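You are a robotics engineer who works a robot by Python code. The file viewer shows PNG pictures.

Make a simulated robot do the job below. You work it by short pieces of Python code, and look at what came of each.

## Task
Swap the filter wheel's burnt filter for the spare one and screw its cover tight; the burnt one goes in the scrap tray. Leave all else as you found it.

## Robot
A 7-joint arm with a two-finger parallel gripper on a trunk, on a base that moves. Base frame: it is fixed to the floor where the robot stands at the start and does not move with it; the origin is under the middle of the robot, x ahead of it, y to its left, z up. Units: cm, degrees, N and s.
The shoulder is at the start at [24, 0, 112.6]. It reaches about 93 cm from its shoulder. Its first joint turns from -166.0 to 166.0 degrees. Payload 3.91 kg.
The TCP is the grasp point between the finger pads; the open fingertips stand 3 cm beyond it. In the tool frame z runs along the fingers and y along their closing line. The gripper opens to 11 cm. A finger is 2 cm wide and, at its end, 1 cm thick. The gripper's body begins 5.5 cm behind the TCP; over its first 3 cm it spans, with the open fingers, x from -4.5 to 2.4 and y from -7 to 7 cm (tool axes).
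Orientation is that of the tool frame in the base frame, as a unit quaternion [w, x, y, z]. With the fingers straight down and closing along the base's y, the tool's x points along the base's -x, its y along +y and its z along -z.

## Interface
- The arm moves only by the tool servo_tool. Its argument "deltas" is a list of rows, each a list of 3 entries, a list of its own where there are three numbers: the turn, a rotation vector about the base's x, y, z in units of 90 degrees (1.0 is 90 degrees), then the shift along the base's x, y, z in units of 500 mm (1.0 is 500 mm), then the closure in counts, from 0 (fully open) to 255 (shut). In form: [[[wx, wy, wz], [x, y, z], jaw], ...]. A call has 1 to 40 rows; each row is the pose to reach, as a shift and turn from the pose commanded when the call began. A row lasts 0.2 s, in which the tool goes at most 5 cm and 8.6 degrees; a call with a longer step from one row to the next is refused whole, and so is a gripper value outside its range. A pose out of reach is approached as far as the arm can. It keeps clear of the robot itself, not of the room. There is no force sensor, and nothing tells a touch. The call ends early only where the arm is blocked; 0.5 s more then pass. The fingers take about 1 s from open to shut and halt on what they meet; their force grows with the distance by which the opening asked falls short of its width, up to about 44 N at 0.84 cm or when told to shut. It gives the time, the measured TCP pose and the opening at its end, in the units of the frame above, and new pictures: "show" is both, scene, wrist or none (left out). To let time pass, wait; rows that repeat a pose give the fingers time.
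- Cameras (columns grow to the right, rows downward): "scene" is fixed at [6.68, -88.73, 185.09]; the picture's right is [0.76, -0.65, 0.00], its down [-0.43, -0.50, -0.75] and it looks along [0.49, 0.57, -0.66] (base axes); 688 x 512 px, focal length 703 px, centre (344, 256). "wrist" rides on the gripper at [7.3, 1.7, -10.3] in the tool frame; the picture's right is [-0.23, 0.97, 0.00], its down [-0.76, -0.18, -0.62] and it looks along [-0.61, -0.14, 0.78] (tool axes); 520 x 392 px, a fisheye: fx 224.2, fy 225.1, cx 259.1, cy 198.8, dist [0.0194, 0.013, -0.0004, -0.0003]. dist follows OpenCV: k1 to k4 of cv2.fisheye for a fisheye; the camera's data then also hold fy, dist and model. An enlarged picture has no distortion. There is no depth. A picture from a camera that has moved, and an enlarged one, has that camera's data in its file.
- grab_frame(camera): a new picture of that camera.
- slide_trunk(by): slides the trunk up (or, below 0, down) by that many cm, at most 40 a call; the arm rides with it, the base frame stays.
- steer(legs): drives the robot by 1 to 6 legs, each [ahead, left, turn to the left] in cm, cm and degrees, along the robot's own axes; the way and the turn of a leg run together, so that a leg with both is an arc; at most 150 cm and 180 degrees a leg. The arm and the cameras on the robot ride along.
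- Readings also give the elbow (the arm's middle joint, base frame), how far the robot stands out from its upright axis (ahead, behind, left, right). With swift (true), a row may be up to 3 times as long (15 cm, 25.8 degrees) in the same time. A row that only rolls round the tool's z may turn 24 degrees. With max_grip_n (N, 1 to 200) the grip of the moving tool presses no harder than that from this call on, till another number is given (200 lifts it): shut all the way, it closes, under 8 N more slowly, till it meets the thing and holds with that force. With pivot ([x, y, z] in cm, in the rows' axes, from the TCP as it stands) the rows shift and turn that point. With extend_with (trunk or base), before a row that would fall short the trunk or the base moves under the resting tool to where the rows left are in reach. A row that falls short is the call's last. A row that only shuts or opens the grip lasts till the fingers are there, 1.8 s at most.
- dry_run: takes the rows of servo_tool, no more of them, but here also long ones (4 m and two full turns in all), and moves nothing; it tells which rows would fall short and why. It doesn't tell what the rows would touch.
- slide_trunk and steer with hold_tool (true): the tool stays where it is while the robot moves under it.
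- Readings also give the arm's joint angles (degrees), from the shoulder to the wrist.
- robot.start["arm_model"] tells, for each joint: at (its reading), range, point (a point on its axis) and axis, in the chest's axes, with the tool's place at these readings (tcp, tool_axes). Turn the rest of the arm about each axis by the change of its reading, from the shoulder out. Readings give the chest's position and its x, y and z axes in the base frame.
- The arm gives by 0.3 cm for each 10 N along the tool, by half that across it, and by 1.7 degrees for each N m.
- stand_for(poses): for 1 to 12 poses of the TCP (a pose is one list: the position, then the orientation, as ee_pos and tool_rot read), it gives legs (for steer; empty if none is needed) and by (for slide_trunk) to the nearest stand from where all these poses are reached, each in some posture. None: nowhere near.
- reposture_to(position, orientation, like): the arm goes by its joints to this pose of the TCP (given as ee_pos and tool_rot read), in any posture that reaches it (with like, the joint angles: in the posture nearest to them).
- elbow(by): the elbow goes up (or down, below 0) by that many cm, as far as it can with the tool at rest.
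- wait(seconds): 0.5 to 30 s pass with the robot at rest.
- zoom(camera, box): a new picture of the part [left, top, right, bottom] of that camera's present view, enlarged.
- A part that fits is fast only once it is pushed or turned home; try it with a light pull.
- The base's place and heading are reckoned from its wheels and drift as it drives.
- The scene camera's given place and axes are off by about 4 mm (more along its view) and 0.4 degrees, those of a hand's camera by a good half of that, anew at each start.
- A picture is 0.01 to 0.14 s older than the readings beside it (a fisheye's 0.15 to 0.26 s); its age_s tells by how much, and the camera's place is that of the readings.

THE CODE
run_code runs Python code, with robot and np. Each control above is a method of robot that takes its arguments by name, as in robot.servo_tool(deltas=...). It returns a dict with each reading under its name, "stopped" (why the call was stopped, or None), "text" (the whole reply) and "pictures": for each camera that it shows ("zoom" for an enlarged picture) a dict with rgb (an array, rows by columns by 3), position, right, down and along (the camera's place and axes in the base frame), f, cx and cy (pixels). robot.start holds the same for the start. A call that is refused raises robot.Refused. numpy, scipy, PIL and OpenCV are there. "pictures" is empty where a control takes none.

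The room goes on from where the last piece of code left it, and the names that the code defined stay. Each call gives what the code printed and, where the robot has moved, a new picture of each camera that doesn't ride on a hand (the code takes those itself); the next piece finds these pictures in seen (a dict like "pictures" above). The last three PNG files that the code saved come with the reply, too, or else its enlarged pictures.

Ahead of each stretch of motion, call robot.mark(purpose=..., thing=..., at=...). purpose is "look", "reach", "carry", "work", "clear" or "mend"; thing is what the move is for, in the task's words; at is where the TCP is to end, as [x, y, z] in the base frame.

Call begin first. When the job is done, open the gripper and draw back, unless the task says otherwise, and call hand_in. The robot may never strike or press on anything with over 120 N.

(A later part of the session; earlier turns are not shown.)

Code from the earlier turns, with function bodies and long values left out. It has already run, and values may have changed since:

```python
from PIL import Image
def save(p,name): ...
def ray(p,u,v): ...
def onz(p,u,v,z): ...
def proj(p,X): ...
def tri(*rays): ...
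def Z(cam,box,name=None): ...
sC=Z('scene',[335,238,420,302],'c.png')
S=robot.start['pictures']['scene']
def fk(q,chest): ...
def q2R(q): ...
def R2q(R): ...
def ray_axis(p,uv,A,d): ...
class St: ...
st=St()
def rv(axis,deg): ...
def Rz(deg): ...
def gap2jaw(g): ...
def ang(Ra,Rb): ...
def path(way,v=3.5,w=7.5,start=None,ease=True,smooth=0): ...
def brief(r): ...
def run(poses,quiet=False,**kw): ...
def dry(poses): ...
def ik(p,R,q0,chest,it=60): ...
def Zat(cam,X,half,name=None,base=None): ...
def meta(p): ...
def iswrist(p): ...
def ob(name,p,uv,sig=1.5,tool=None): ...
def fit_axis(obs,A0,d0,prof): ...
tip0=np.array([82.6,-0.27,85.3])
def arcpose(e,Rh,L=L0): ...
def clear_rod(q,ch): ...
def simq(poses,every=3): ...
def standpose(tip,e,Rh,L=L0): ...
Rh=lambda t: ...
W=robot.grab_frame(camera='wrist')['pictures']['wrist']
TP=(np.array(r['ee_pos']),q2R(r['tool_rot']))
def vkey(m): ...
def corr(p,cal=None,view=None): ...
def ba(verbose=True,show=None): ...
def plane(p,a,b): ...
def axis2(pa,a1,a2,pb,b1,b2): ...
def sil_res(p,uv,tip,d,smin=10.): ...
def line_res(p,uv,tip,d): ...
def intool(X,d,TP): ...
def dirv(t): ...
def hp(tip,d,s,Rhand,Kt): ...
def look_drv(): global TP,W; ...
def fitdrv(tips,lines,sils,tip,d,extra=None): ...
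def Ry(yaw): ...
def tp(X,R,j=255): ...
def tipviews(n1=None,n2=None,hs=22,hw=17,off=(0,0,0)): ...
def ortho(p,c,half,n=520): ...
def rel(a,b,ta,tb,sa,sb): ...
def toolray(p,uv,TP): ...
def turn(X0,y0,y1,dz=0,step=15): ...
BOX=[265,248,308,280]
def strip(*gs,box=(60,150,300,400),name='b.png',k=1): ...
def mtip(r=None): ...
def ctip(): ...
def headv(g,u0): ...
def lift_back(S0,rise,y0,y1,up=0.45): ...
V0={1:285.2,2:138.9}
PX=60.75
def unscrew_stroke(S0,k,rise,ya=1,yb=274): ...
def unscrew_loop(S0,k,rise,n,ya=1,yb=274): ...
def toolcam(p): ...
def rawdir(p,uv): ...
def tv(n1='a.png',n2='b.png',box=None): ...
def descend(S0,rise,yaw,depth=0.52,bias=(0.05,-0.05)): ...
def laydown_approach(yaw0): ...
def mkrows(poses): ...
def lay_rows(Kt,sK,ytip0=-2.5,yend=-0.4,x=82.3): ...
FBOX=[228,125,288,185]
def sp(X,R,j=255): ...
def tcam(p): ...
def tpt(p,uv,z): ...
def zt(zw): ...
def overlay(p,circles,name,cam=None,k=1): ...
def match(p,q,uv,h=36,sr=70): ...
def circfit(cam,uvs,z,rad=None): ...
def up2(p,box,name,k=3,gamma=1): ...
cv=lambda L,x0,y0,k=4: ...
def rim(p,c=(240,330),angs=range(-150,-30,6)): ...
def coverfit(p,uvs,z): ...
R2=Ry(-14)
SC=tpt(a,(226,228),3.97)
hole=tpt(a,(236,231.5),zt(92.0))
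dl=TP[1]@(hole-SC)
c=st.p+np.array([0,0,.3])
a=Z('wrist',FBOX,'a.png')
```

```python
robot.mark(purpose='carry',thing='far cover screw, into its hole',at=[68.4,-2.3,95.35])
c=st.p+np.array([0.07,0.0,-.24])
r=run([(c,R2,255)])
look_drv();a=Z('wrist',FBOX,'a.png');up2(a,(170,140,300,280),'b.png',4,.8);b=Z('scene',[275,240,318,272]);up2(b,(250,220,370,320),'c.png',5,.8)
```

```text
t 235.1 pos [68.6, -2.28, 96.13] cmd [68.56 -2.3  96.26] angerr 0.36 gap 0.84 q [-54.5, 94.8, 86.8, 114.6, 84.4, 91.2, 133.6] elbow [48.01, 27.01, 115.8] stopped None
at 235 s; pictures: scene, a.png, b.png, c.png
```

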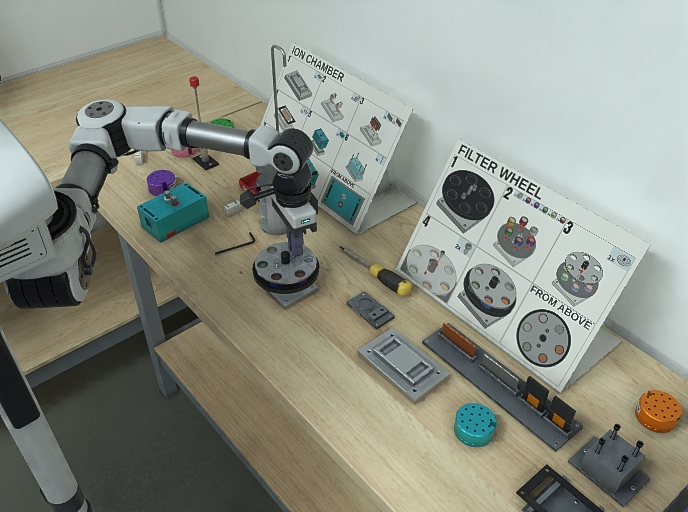

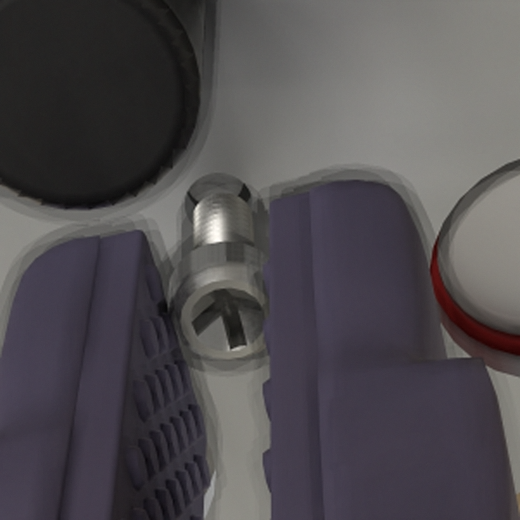

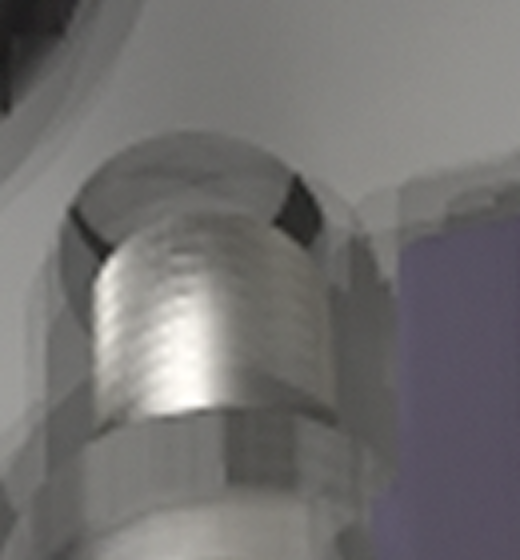

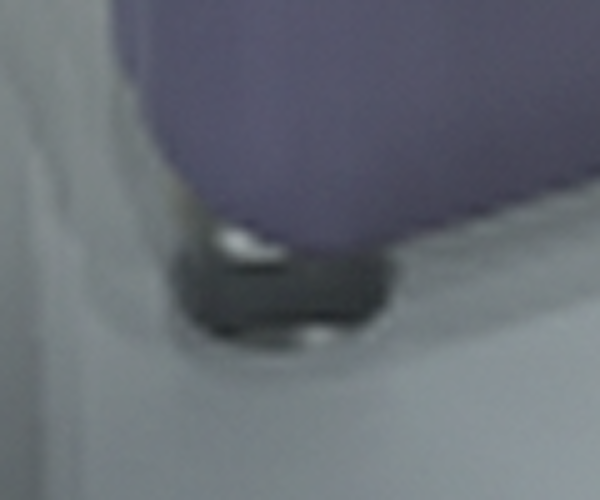

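```python
c=st.p+np.array([-0.04,-0.015,0])
r=run([(c+[0,0,-.1],R2,255),(c+[0,0,-.22],R2,255)])
look_drv();a=Z('wrist',FBOX,'a.png');up2(a,(170,140,300,280),'b.png',4,.8);b=Z('scene',[275,240,318,272]);up2(b,(250,220,370,320),'c.png',5,.8)
```

```text
t 235.8 pos [68.64, -2.33, 96.05] cmd [68.52 -2.32 96.04] angerr 0.36 gap 0.84 q [-54.4, 94.7, 86.9, 114.6, 84.6, 91.1, 133.6] elbow [47.54, 27.06, 115.41] stopped None
at 236 s; pictures: scene, a.png, b.png, c.png
```

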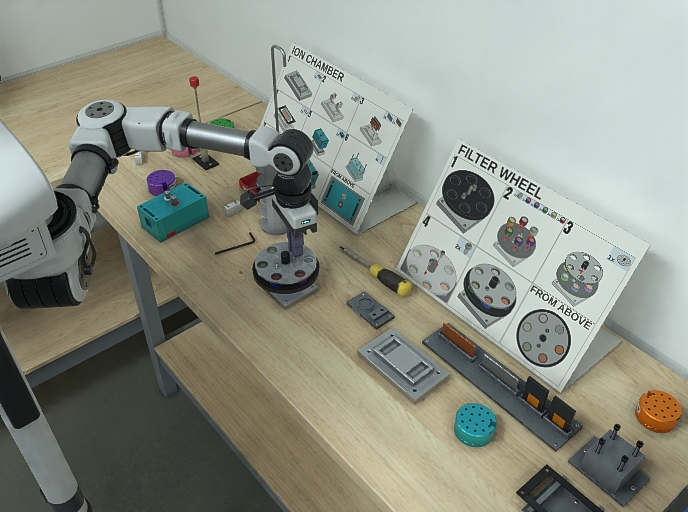

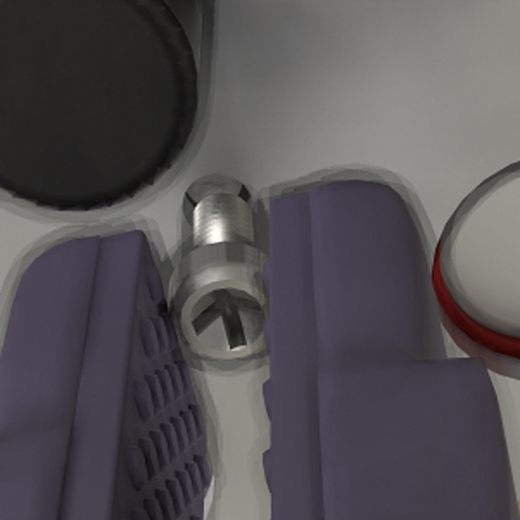

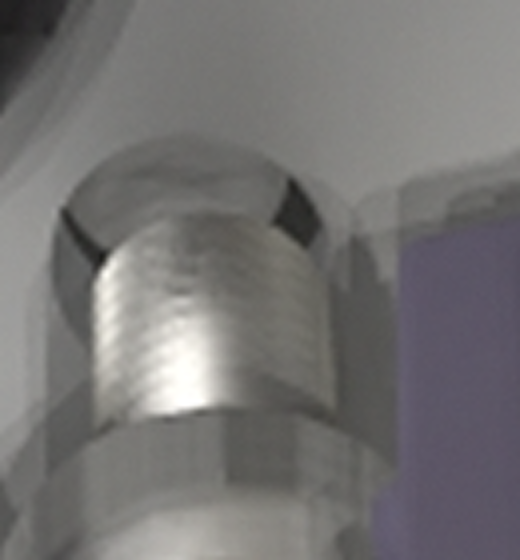

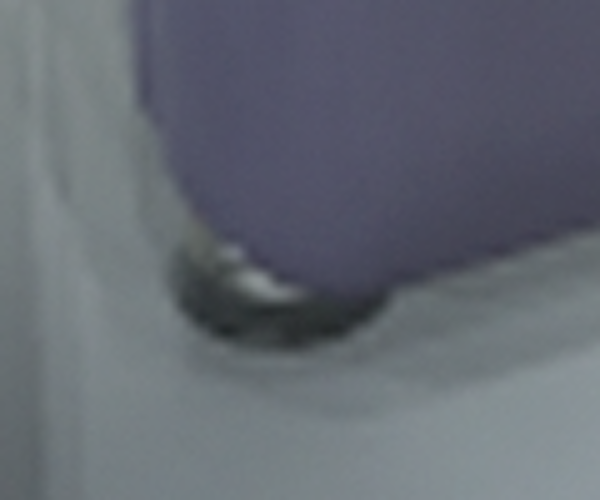

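```python
c=st.p+np.array([-0.13,-0.0,0.03])
r=run([(st.p+[-.06,0,.04],R2,255),(c,R2,255),(c,R2,255)])
def lk():
    global a,b
    look_drv();a=Z('wrist',FBOX,'a.png');up2(a,(170,140,300,280),'b.png',4,.8);b=Z('scene',[275,240,318,272]);up2(b,(250,220,370,320),'c.png',5,.8)
lk()
```

```text
t 236.8 pos [68.48, -2.22, 96.03] cmd [68.39 -2.32 96.07] angerr 0.36 gap 0.84 q [-54.6, 94.7, 86.9, 114.9, 84.6, 91.1, 133.4] elbow [47.5, 27.16, 115.58] stopped None
at 237 s; pictures: scene, a.png, b.png, c.png
```

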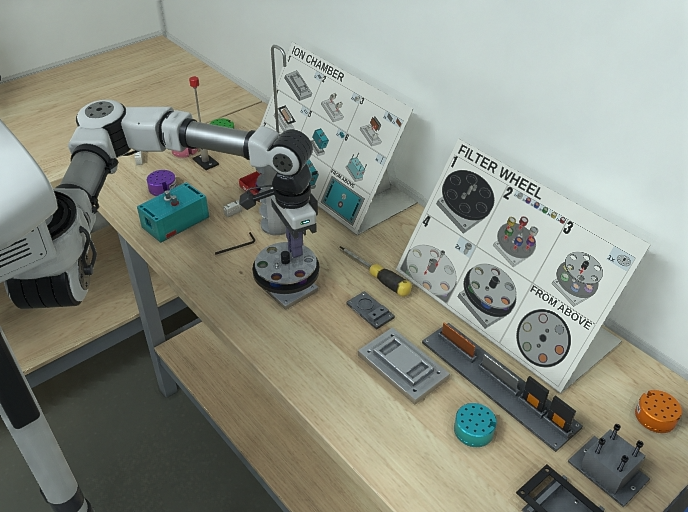

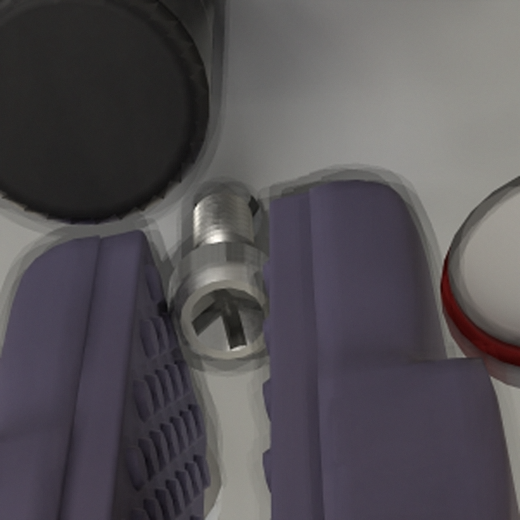

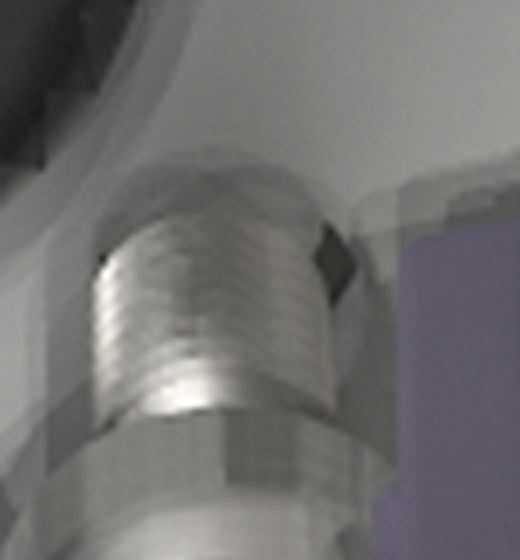

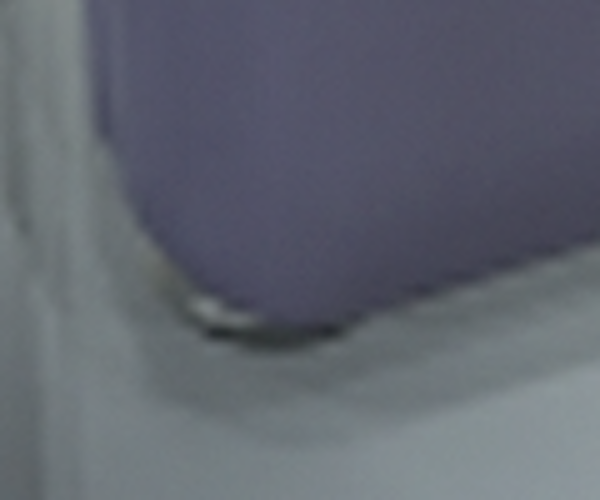

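```python
c=st.p.copy()
r=run([(c+[-.1*h,0,-h],R2,255) for h in (.12,.25,.38)])
lk()
```

```text
t 237.7 pos [68.42, -2.27, 95.79] cmd [68.35 -2.32 95.69] angerr 0.36 gap 0.84 q [-54.5, 94.5, 87.2, 115.0, 84.9, 90.9, 133.3] elbow [47.68, 27.08, 115.58] stopped None
at 238 s; pictures: scene, a.png, b.png, c.png
```

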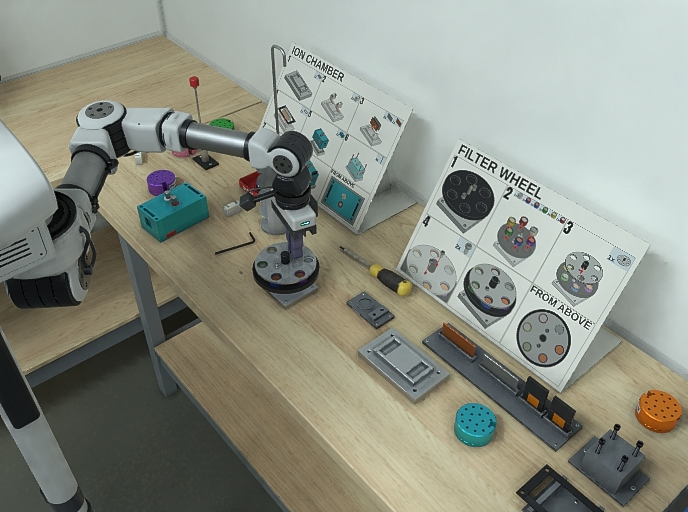

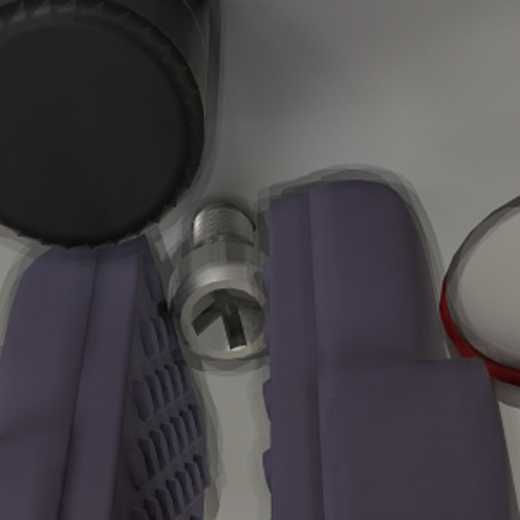

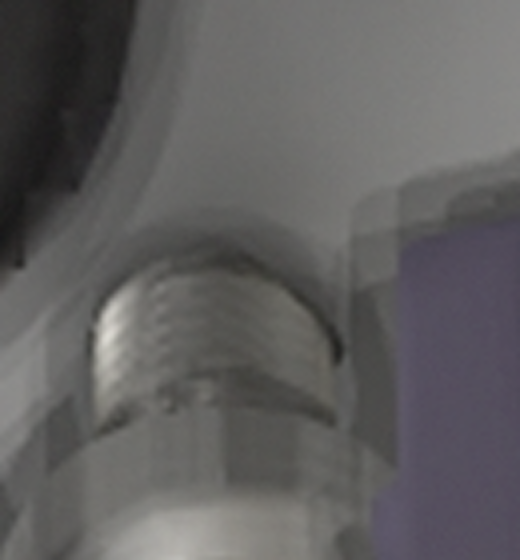

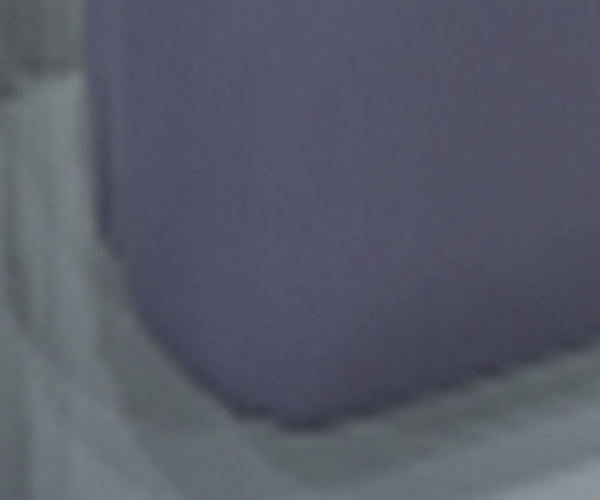

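```python
c=st.p.copy()
r=run([(c+[-.4*h,0,-h],R2,255) for h in (.12,.24,.34)])
lk()
```

```text
t 238.8 pos [68.16, -2.34, 95.31] cmd [68.21 -2.32 95.35] angerr 0.37 gap 0.85 q [-54.9, 94.2, 87.7, 115.6, 85.4, 90.5, 133.1] elbow [47.69, 27.3, 115.46] stopped None
at 239 s; pictures: scene, a.png, b.png, c.png
```

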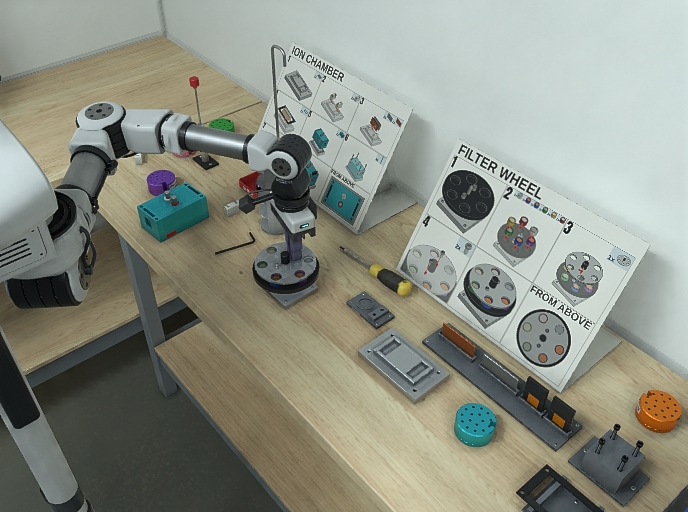

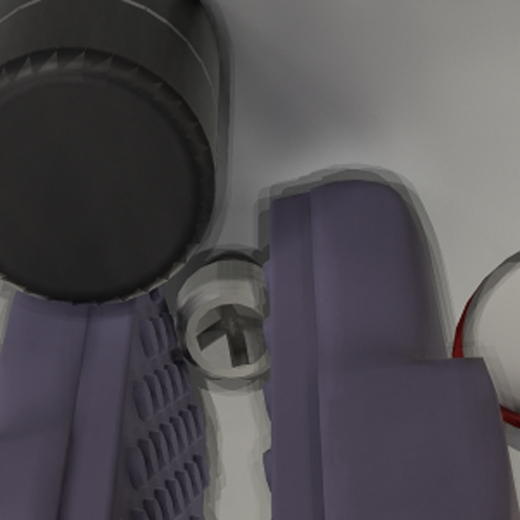

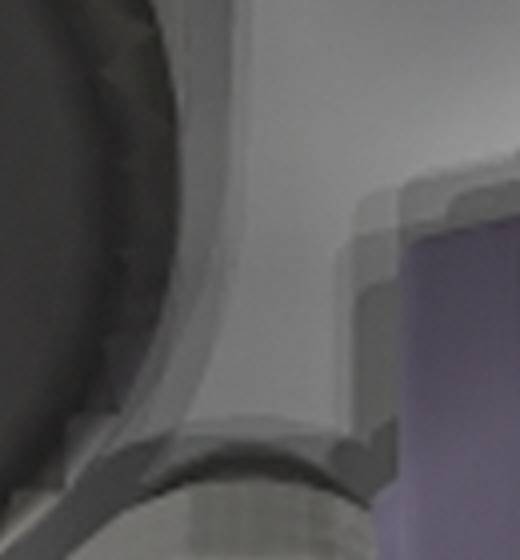

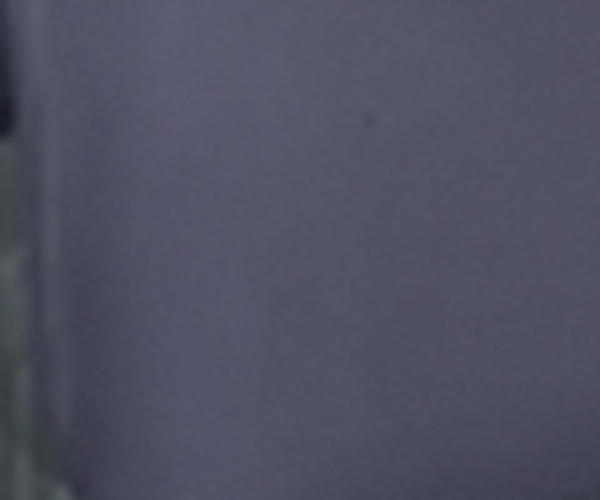

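```python
c=st.p.copy()
robot.mark(purpose='clear',thing='far cover screw',at=(c+[0,0,5]).tolist())
r=run([(c,R2,gap2jaw(1.8))]+[(c+[0.05*h,0,h],R2,gap2jaw(1.8+.25*h)) for h in (.5,1.6,3.2,5)])
look_drv();aS=Z('wrist',[215,65,295,145],'a.png');b=Z('scene',BOX,'b.png')
print([(V0[k]-headv(b,u)[0])/PX for k,u in ((1,192),(2,470))])
sC2=Z('scene',[335,238,420,302],'c.png')
```

```text
t 240.6 pos [68.35, -2.31, 100.3] cmd [ 68.46  -2.32 100.35] angerr 0.01 gap 3.06 q [-54.8, 97.6, 82.3, 113.9, 79.9, 94.0, 134.0] elbow [47.62, 27.22, 117.66] stopped None
[np.float64(0.3396244168772127), np.float64(0.3306429718747552)]
at 241 s; pictures: scene, a.png, b.png, c.png
```

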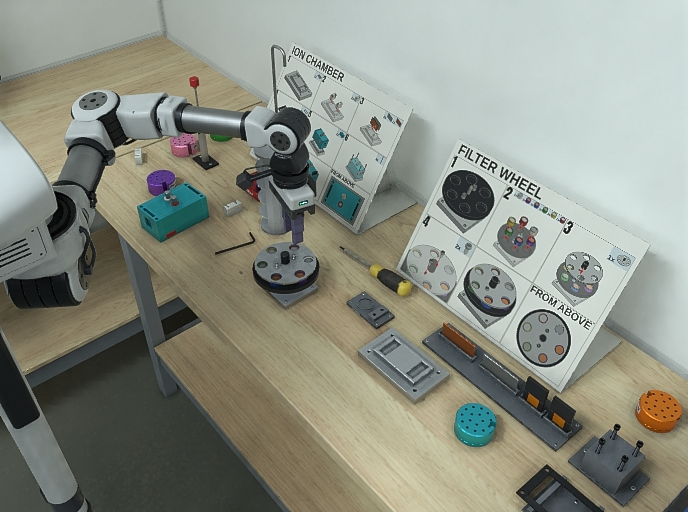

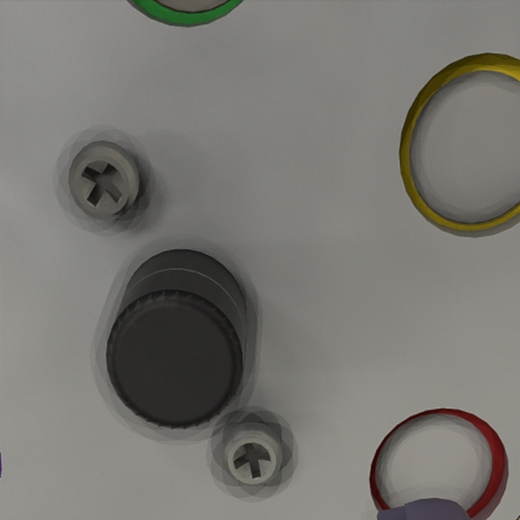

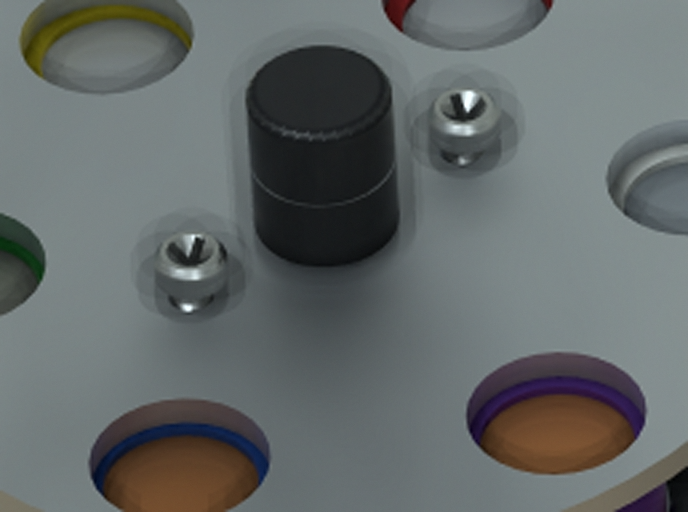

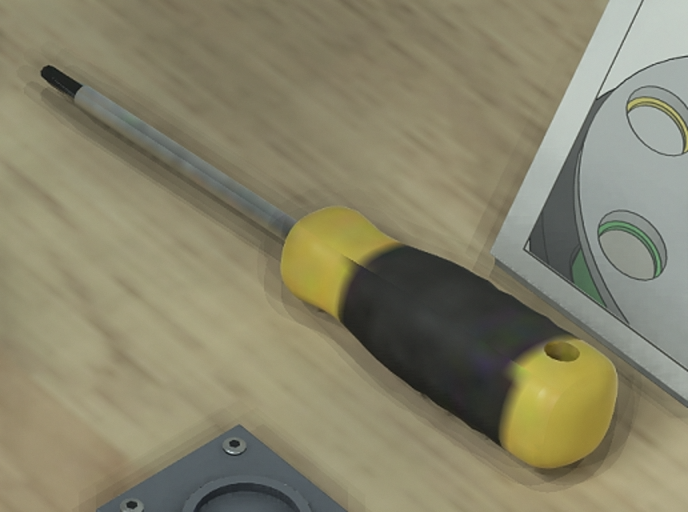

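```python
Image.fromarray(np.hstack([ortho(aS,onz(corr(aS),102,186,92.75),.7,340),ortho(aS,onz(corr(aS),252,462,92.75),.7,340)])).save('c.png')
c2=corr(sC2);c1=corr(sC)
print('old',onz(c1,58,68,85.3),onz(c1,545,418,86.65),'new',onz(c2,43,70,85.3),onz(c2,559,403,86.65))
tipL=onz(c2,43,70,85.3)+ (tip0-onz(c1,58,68,85.3))*0.5;ballL=onz(c2,559,403,86.65)
dL=tipL-ballL;dL/=np.linalg.norm(dL);yawL=np.degrees(np.arctan2(-dL[0],dL[1]));print(tipL,dL,yawL)
Rg=Rz(yawL)@Rh(20)
C0=tipL-16.4*dL;pg=C0-1.8*Rg[:,2];print(C0,pg)
robot.mark(purpose='reach',thing='screwdriver',at=pg.tolist())
way=[(np.array([75,-11,100.5]),rv([1,0,0],10)@Ry(42),gap2jaw(4.4)),(pg-7*Rg[:,2],Rg,gap2jaw(5.0))]
r=run(path(way,v=3,w=8.2,smooth=1))
look_drv();w3d=Zat('wrist',C0+[0,2,0],65,'a.png',W)
```

```text
old [82.53 -0.05 85.3 ] [ 82.1  -19.48  86.65] new [82.16  0.15 85.3 ] [ 82.75 -19.32  86.65]
[82.2   0.04 85.3 ] [-0.03  1.   -0.07] 1.6278724026475824
[ 82.66 -16.32  86.44] [ 82.68 -16.93  88.13]
t 244.2 pos [82.68, -19.41, 94.55] cmd [ 82.75 -19.32  94.71] angerr 0.13 gap 4.96 q [-7.3, 100.2, 104.0, 65.1, 85.6, 98.7, 32.9] elbow [59.57, 1.14, 118.02] stopped None
at 244 s; pictures: scene, c.png, a.png
```

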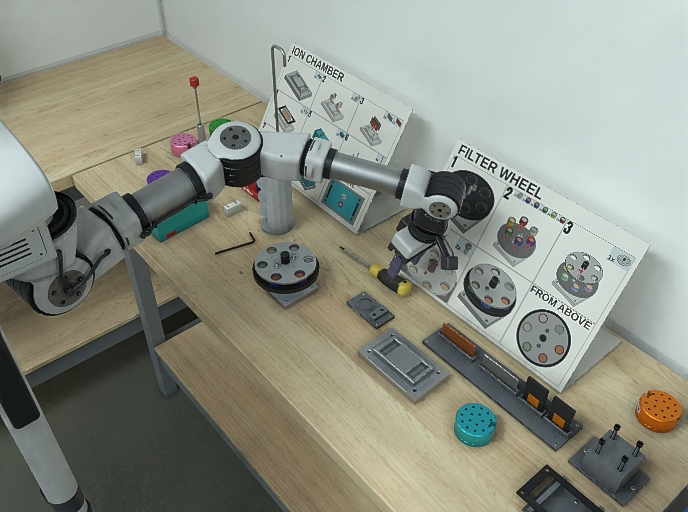

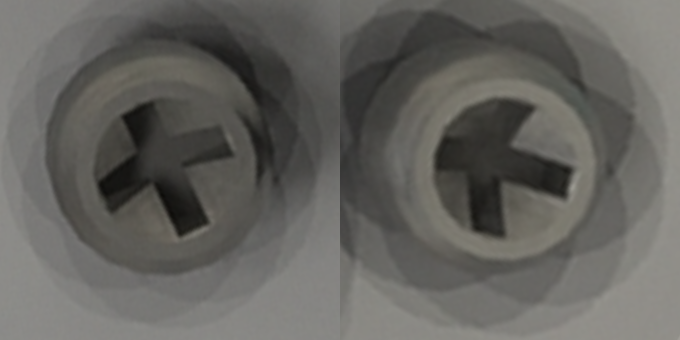

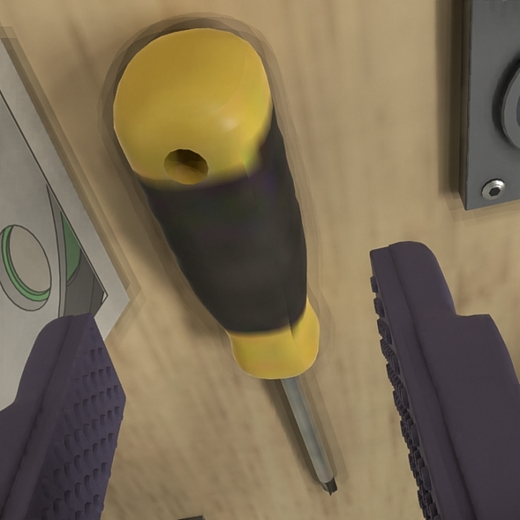

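```python
cw=corr(w3d)
X1,e1=tri(ray(cw,193,112),ray(c2,559,403));X2,e2=tri(ray(cw,332,491),ray(c2,43,70));print(X1,e1,X2,e2)
tb=tpt(w3d,(193,112),1);o=tcam(w3d)['position'];d_=TP[1]@(tb-o);o_=TP[0]+TP[1]@o;print('ball via mount',o_+d_*(86.65-o_[2])/d_[2])
C0=tipL-16.2*dL;C0[2]=86.55;pg=C0-1.8*Rg[:,2];pg[2]=88.3;print(pg)
r=run(path([(pg,Rg,gap2jaw(4.6))],v=2.2)+[(pg,Rg,255)],max_grip_n=3)
L0=16.2
robot.mark(purpose='carry',thing='screwdriver, stand it up in the grip',at=[80.3,-12,103])
way=[standpose([82.2,0,85.25],14,Rh(20),L0),standpose([82.1,-.3,85.2],26,Rh(20),L0)]
r=run(path(way,v=1.4))
look_drv();g=Zat('scene',[82.4,-8,89],55,'b.png',S);print(proj(corr(g),[82.1,-.3,85.2]))
```

```text
[ 82.87 -19.25  86.48] [0.04172507386120155, 0.04172507386119095] [81.8  -0.26 85.66] [0.08167345517808797, 0.08167345517805462]
ball via mount [ 83.06 -19.45  86.65]
[ 82.67 -16.73  88.3 ]
t 246.7 pos [82.4, -16.71, 88.26] cmd [ 82.67 -16.73  88.3 ] angerr 0.19 gap 3.35 q [-10.6, 95.9, 107.1, 68.3, 88.8, 93.4, 32.0] elbow [59.92, 3.35, 114.99] stopped None
t 248.9 pos [81.99, -15.54, 94.08] cmd [ 82.1  -15.48  93.99] angerr 0.28 gap 3.22 q [-13.8, 100.9, 104.1, 72.4, 86.2, 96.6, 33.5] elbow [59.41, 5.16, 118.67] stopped None
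[171.28 215.24]
at 249 s; pictures: scene, b.png
```

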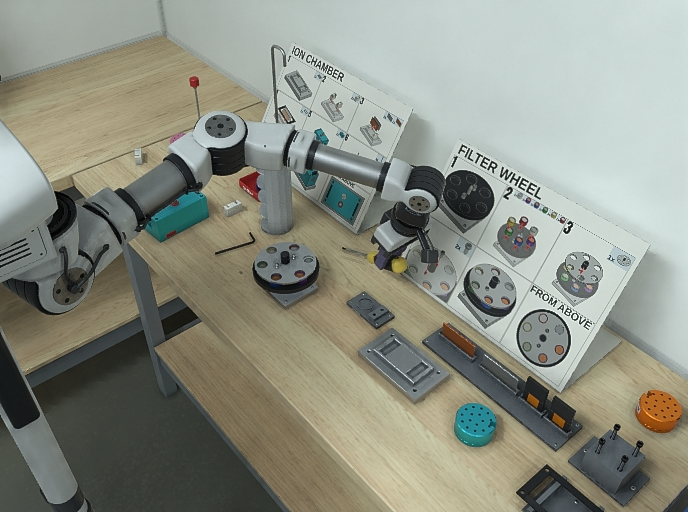

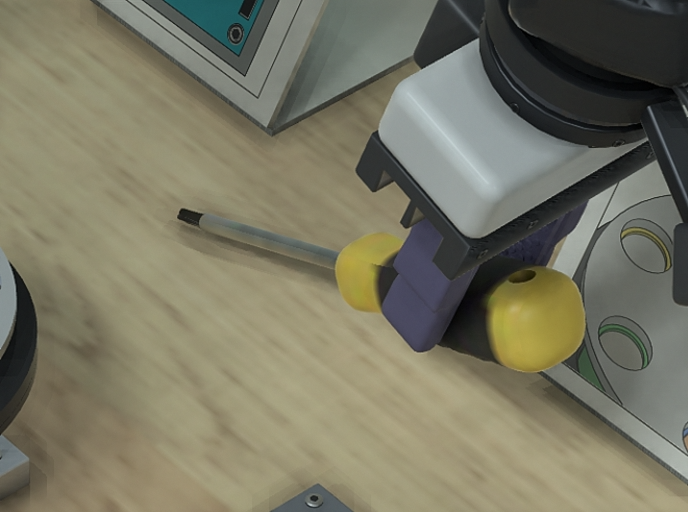

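```python
way=[standpose([82,-2,85.2],38,Rh(19),L0),standpose([81.6,-4.8,85.2],50,Rh(14),L0),standpose([81.2,-7.5,85.15],62,Rh(6),L0),standpose([80.8,-10,85.1],74,Rh(-4),L0)]
P=path(way,v=1.6);simq(P)
r=run(P)
look_drv()
w5=Z('wrist',[190,90,330,250],'a.png')
g1=Zat('scene',[80.8,-11,93],60,'b.png',S)
print(proj(corr(g1),[80.8,-10,85.1]))
```

```text
0 [ 82.08 -15.45  94.53] [-14. 101. 104.  72.  86.  97.  34.] elb [ 59.32   5.26 118.8 ] rod 17.4  0.00
3 [ 81.7  -15.57  98.71] [-17. 104. 100.  74.  83.  98.  34.] elb [ 58.67   6.82 120.69] rod 16.6  0.00
6 [ 80.9  -14.58 102.16] [-27. 103.  90.  81.  76.  91.  36.] elb [ 56.92  12.95 120.58] rod 12.9  0.00
7 [ 80.8  -14.34 102.47] [-29. 102.  89.  82.  76.  90.  37.] elb [ 56.62  13.86 120.3 ] rod 12.5  0.00
t 250.9 pos [80.9, -14.44, 102.54] cmd [ 80.8  -14.34 102.47] angerr 0.11 gap 3.22 q [-28.5, 101.6, 87.9, 81.3, 76.5, 90.6, 36.5] elbow [56.71, 13.65, 119.99] stopped None
[303.77 391.93]
at 251 s; pictures: scene, a.png, b.png
```

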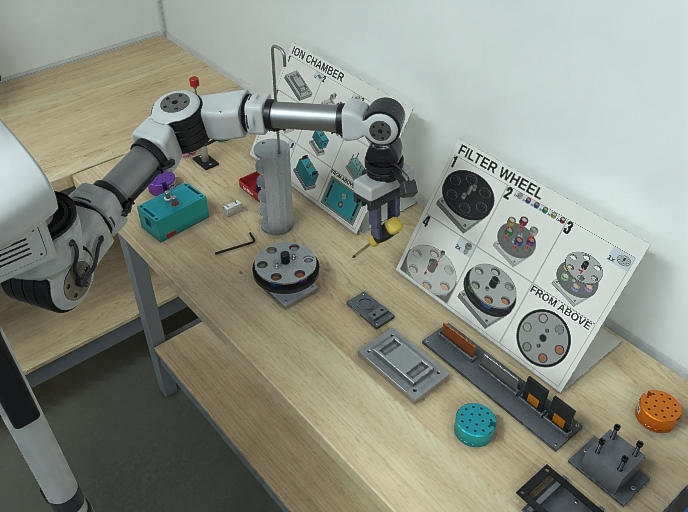

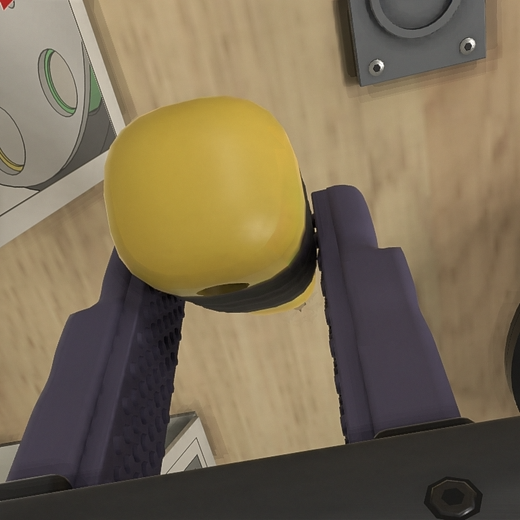

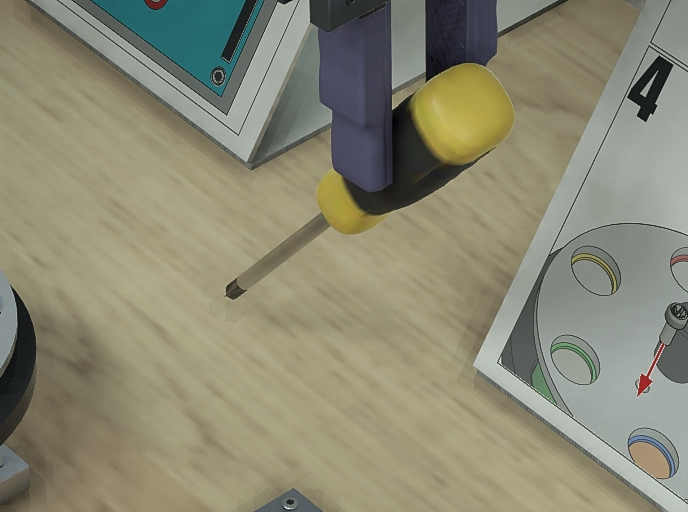

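```python
def onplane(p,uv,P0,n):
    o,d=ray(corr(p),*uv);return o+d*((P0-o)@n)/(d@n)
n=TP[1][:,1]
tp_=onplane(g1,(227,296),TP[0],n);sh_=onplane(g1,(326,220),TP[0],n);bl_=onplane(g1,(463,115),TP[0],n)
print(tp_,sh_,bl_,np.linalg.norm(tp_-bl_))
d=(tp_-bl_)/np.linalg.norm(tp_-bl_);Xt,dt=intool(tp_,d,TP);print('delta',np.degrees(np.arctan2(dt[0],dt[2])),'cross x=0',Xt-dt*Xt[0]/dt[0],Xt[0]/dt[0])
Xb,e=tri(ray(corr(w5),204,198),ray(corr(g1),463,115));print('ball tri',TP[1].T@(Xb-TP[0]),e)
Xb,e=tri(ray(corr(w5),301,308),ray(corr(g1),227,296));print('tip tri',Xb,TP[1].T@(Xb-TP[0]),e)
```

```text
[80.9  -5.58 86.73] [ 80.9  -10.71  93.74] [ 80.9  -17.02 102.34] 19.350606587934273
tip tool [-9.91  0.   15.17] dir [-0.6448, 0.0, 0.7644] ball [2.47 0.   0.49] belly [0.21 0.   3.17]
delta -40.15066748588843 cross x=0 [0.   0.   3.42] 15.376641648756442
ball tri [2.67 0.16 0.23] [0.04351344221036998, 0.043513442210360805]
tip tri [80.72 -5.69 86.98] [-9.78  0.18 14.93] [0.07580236517008636, 0.07580236517008691]
at 251 s; pictures: none, as the robot has not moved
```

```python
Xt=np.array([-9.85,0.08,15.08]);dt=np.array([-0.647,0,0.7625])
def Rt(yaw,t): return Rz(yaw-90)@Rh(t)
YA=140;tipB=np.array([80.0,-11.0,85.0])
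Rb=Rt(YA,-37);print(Rb@dt)
def tpose(X,R,tt): return (np.array(X,float)-R@tt,R,255)
way=[tpose([80.6,-8,87.3],Rt(112,-20),Xt),tpose(tipB+[0,0,1.0],Rb,Xt),tpose(tipB+[0,0,.1],Rb,Xt)]
P=[(st.p,st.R,255)]+path(way,v=1.5,w=6.5)
simq(P);rr_=dry(P)
if 'every row is in reach' in rr_['text']:
    robot.mark(purpose='mend',thing='screwdriver, reseat its handle in the grip',at=way[-1][0].tolist())
    r=run(P,max_grip_n=7)
    look_drv()
    w5=Z('wrist',[190,90,330,250],'a.png')
    g1=Zat('scene',tipB+[0,0,10.5],62,'b.png',S)
    print(proj(corr(g1),tipB))
```

```text
[-0.04  0.04 -1.  ]
0 [ 80.8  -14.34 102.47] [-29. 102.  88.  82.  76.  91.  36.] elb [ 56.71  13.89 119.88] rod 12.5  0.00
3 [ 81.48 -13.1  103.61] [-34. 100.  85.  84.  75.  85.  28.] elb [ 55.48  16.75 119.3 ] rod 11.2  0.00
6 [ 81.76 -11.54 104.71] [-41.  98.  82.  91.  77.  76.  13.] elb [ 53.1   20.92 118.33] rod 10.3  0.00
9 [ 80.   -10.62 104.22] [-50.  98.  83. 105.  86.  63.  -9.] elb [ 49.65  25.14 117.86] rod 12.6  0.00
12 [ 79.13 -10.16 103.07] [-54.  97.  84. 112.  95.  58. -22.] elb [ 48.1   26.72 117.38] rod 14.3  0.00
every row is in reach
t 254.0 pos [79.01, -10.2, 103.21] cmd [ 79.13 -10.16 103.07] angerr 0.32 gap 3.19 q [-53.7, 97.1, 84.2, 111.7, 94.2, 57.9, -21.9] elbow [47.99, 26.54, 117.28] stopped None
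[321.88 456.28]
at 254 s; pictures: scene, a.png, b.png
```

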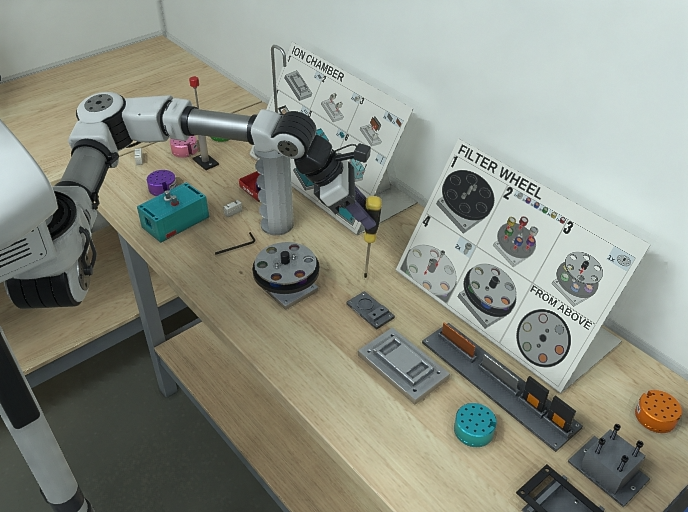

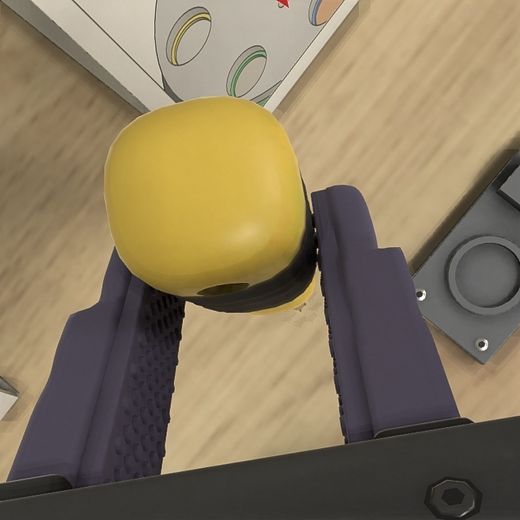

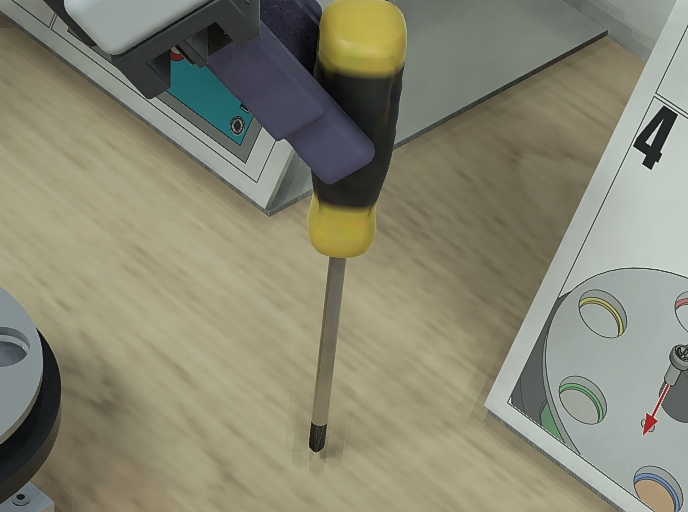

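```python
tipB=onz(corr(g1),316,451,85.15);tipB[2]=85.0;print(tipB,TP[0]+TP[1]@Xt)
tipB=(tipB+np.r_[(TP[0]+TP[1]@Xt)[:2],85.0])/2
Kt=np.array([0.55,0,2.7])
K0=st.p+st.R@Kt;d0=tipB-K0;sK=np.linalg.norm(d0);d0/=sK;print(K0,sK,d0)
way=[hp(tipB,d0,sK-.3,Rb,Kt)]
for f in np.linspace(0,1,8)[1:]:
    d=d0*(1-f)+np.array([0,0,-1.])*f;d/=np.linalg.norm(d)
    way.append(hp(tipB,d,sK-.3-0.55*f,Rt(YA,-37+53*f),Kt))
way.append(hp(tipB,np.array([0,0,-1.]),sK-2.0,Rt(YA,16),Kt))
P=path(way,v=0.7,w=5);simq(P);rr_=dry(P)
if 'every row is in reach' in rr_['text']:
    r=run(P)
    look_drv()
    w5=Z('wrist',[190,60,330,250],'a.png')
    g1=Zat('scene',tipB+[0,0,10.5],62,'b.png',S)
    print(proj(corr(g1),tipB))
```

```text
[ 79.91 -10.76  85.  ] [ 79.81 -11.01  85.23]
[ 80.71 -11.49 101.25] 16.27893018245971 [-0.05  0.04 -1.  ]
0 [ 79.11 -10.15 102.84] [-54.  97.  85. 112.  95.  58. -23.] elb [ 48.1   26.75 117.21] rod 14.3  0.00
3 [ 79.26 -10.3  103.06] [-47. 101.  85. 104.  85.  69. -19.] elb [ 50.56  23.59 119.99] rod 13.3  0.00
6 [ 79.49 -10.53 103.25] [-39. 105.  88.  93.  77.  81. -15.] elb [ 53.31  19.2  121.99] rod 12.5  0.00
9 [ 79.78 -10.8  103.28] [-30. 107.  93.  81.  72.  94. -11.] elb [ 55.83  14.1  122.74] rod 12.6  0.00
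12 [ 80.03 -11.03 102.77] [-22. 106.  97.  71.  70. 105.  -8.] elb [ 57.59   9.67 122.21] rod 13.4  0.00
14 [ 80.03 -11.03 102.03] [-22. 106.  98.  71.  70. 104.  -8.] elb [ 57.67   9.75 121.87] rod 13.3  0.00
every row is in reach
t 257.4 pos [79.97, -11.1, 101.88] cmd [ 80.03 -11.03 102.03] angerr 0.36 gap 3.19 q [-22.0, 105.6, 97.5, 71.0, 70.7, 103.9, -7.8] elbow [57.68, 9.89, 121.9] stopped None
[322.17 456.29]
at 257 s; pictures: scene, a.png, b.png
```

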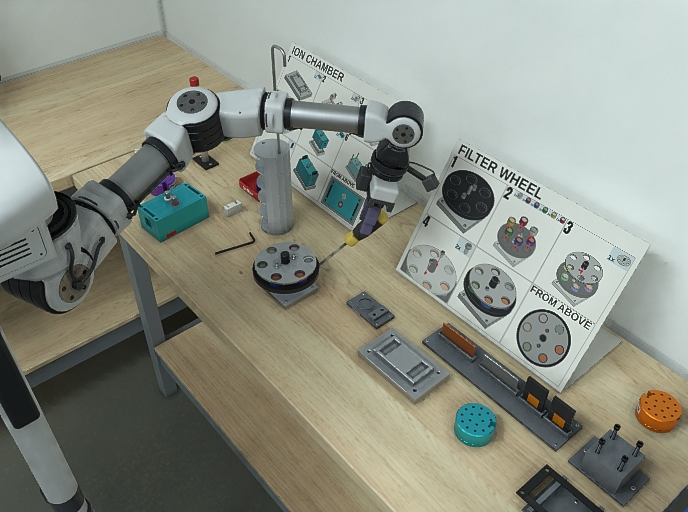

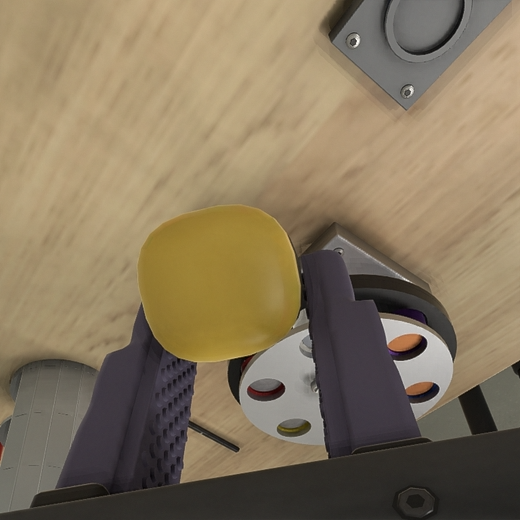

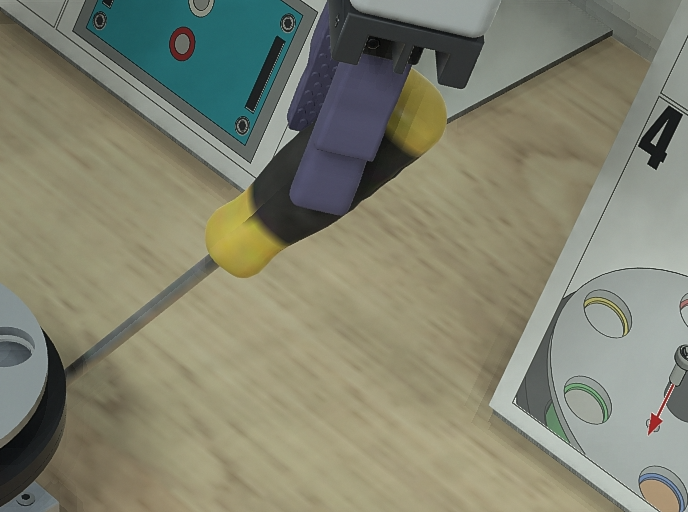

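```python
n=TP[1][:,1]
p1=onplane(g1,(68,371),TP[0],n);p2=onplane(g1,(211,262),TP[0],n);bl_=onplane(g1,(408,115),TP[0],n)
d=(p1-p2)/np.linalg.norm(p1-p2);print(p1,p2,bl_,d,(p1-bl_)/np.linalg.norm(p1-bl_))
d=(p1-bl_)/np.linalg.norm(p1-bl_)
Xb,e=tri(ray(corr(w5),220,283),ray(corr(g1),408,115));print('ball tri',Xb,TP[1].T@(Xb-TP[0]),e)
tipE=bl_+19.25*d;print('tip',tipE);Xt,dt=intool(tipE,d,TP);print('delta',np.degrees(np.arctan2(dt[0],dt[2])),'cross x=0',Xt-dt*Xt[0]/dt[0],Xt[0]/dt[0])
for s_ in (0,1,2,3,4): q=tipE-s_*d;print(s_,q,np.linalg.norm(q[:2]-[65.95,-2.3]))
b=Z('scene',BOX,'b.png');g=Z('scene',[290,235,360,295],'a.png');w=Z('wrist',[225,140,335,250],'c.png')
```

```text
[72.58 -4.86 89.37] [76.57 -8.22 94.62] [ 81.76 -12.61 101.32] [-0.54  0.45 -0.71] [-0.54  0.46 -0.71]
ball tri [ 81.6  -12.65 101.57] [ 2.25  0.14 -0.31] [0.137899313788463, 0.13789931378846945]
tip [71.33 -3.8  87.74]
tip tool [-7.06 -0.   16.67] dir [-0.4918, -0.0, 0.8707] ball [ 2.38 -0.   -0.05] belly [ 0.66 -0.    3.  ]
delta -29.461105825926673 cross x=0 [ 0.   -0.    4.16] 14.361431779867006
0 [71.33 -3.8  87.74] 5.590201092211472
1 [71.88 -4.26 88.45] 6.2417718685052295
2 [72.42 -4.72 89.15] 6.904639938563227
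3 [72.96 -5.18 89.86] 7.57584042331802
4 [73.5  -5.63 90.56] 8.25334067960328
at 257 s; pictures: b.png, a.png, c.png
```

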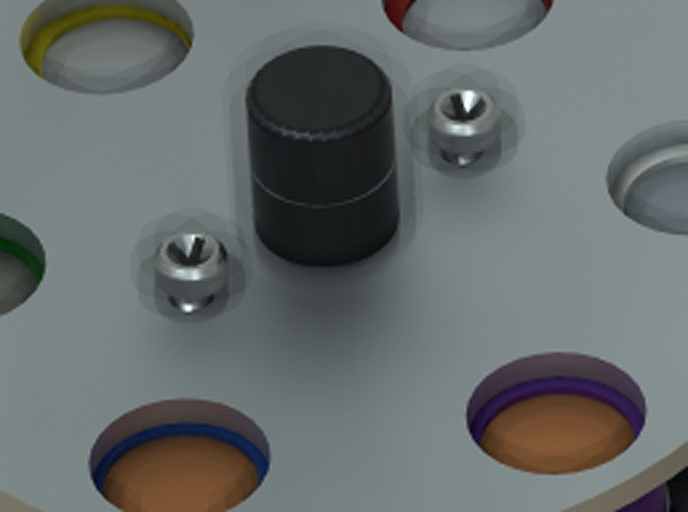

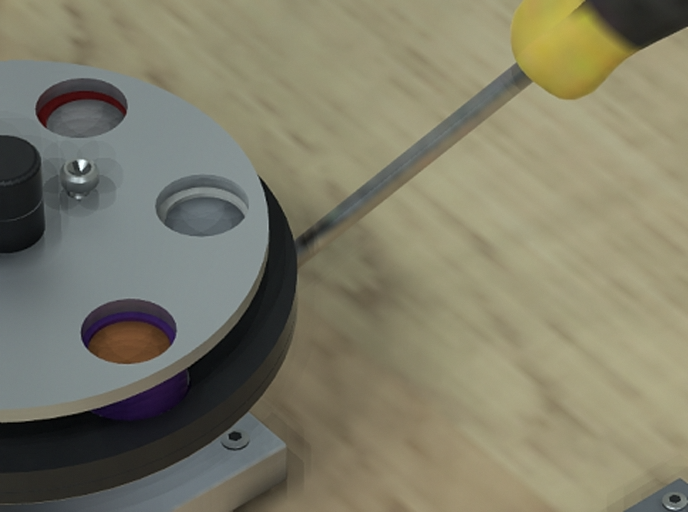

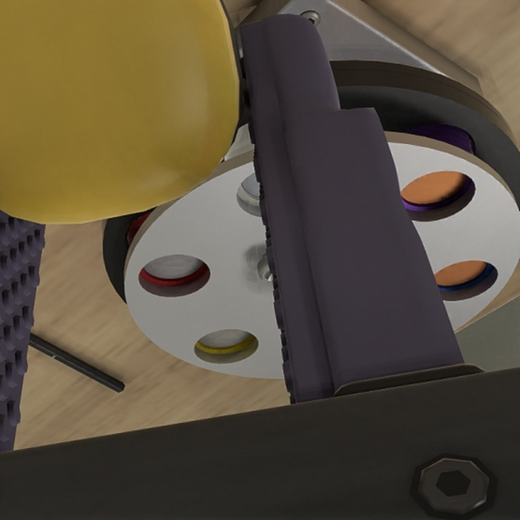

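```python
Kt=np.array([1.0,0,2.4]);sK=np.linalg.norm(Xt-Kt);print(sK)
robot.mark(purpose='mend',thing='screwdriver, lay it down for a better grip',at=[82.3,-17,89.1])
way=[(st.p+[3.4,-1.2,-.2],st.R,255),tpose([79,-3.2,86.6],Rt(112,18),Xt),tpose([82.3,-.6,85.3],Rt(90,20),Xt)]
for e in (33,24,14,4.8):
    way.append(hp(np.array([82.3,-.5,85.2]),dirv(90-e),sK,Rh(20),Kt))
P=path(way,v=1.5,w=6.5,smooth=.4);simq(P);rr_=dry(P);print(way[-1][0])
if 'every row is in reach' in rr_['text']:
    r=run(P)
    look_drv();save(W,'a.png')
    g=Zat('scene',[82.3,-10,88],55,'b.png',S)
```

```text
16.388372068363516
0 [ 80.52 -11.2  102.  ] [-21. 105.  98.  69.  71. 104.  -7.] elb [ 57.86   9.26 121.66] rod 13.4  0.00
3 [ 83.43 -12.52 101.59] [-14. 104. 100.  59.  73. 106.   1.] elb [ 58.9    5.53 120.69] rod 15.0  0.00
6 [ 83.44 -13.88 100.53] [-13. 104. 101.  61.  78. 104.  17.] elb [ 59.08   4.46 120.53] rod 16.6  0.00
9 [ 82.69 -13.37  99.13] [-15. 104. 101.  70.  82. 101.  31.] elb [ 58.77   6.14 120.81] rod 16.4  0.00
12 [ 82.3  -14.37  96.27] [-15. 103. 103.  73.  85.  98.  35.] elb [ 59.04   6.   119.69] rod 16.9  0.00
15 [ 82.3  -16.13  92.21] [-12.  99. 105.  71.  87.  96.  33.] elb [ 59.65   4.42 117.43] rod 17.8  0.00
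18 [ 82.3  -16.71  89.17] [-11.  97. 106.  70.  89.  94.  33.] elb [ 59.92   3.72 115.77] rod 18.2  0.00
every row is in reach
[ 82.3  -16.71  89.17]
t 261.6 pos [82.25, -16.8, 89.04] cmd [ 82.3  -16.71  89.17] angerr 0.40 gap 3.18 q [-11.0, 96.7, 106.8, 69.6, 88.8, 93.9, 32.6] elbow [59.8, 3.47, 115.83] stopped None
at 262 s; pictures: scene, a.png, b.png
```

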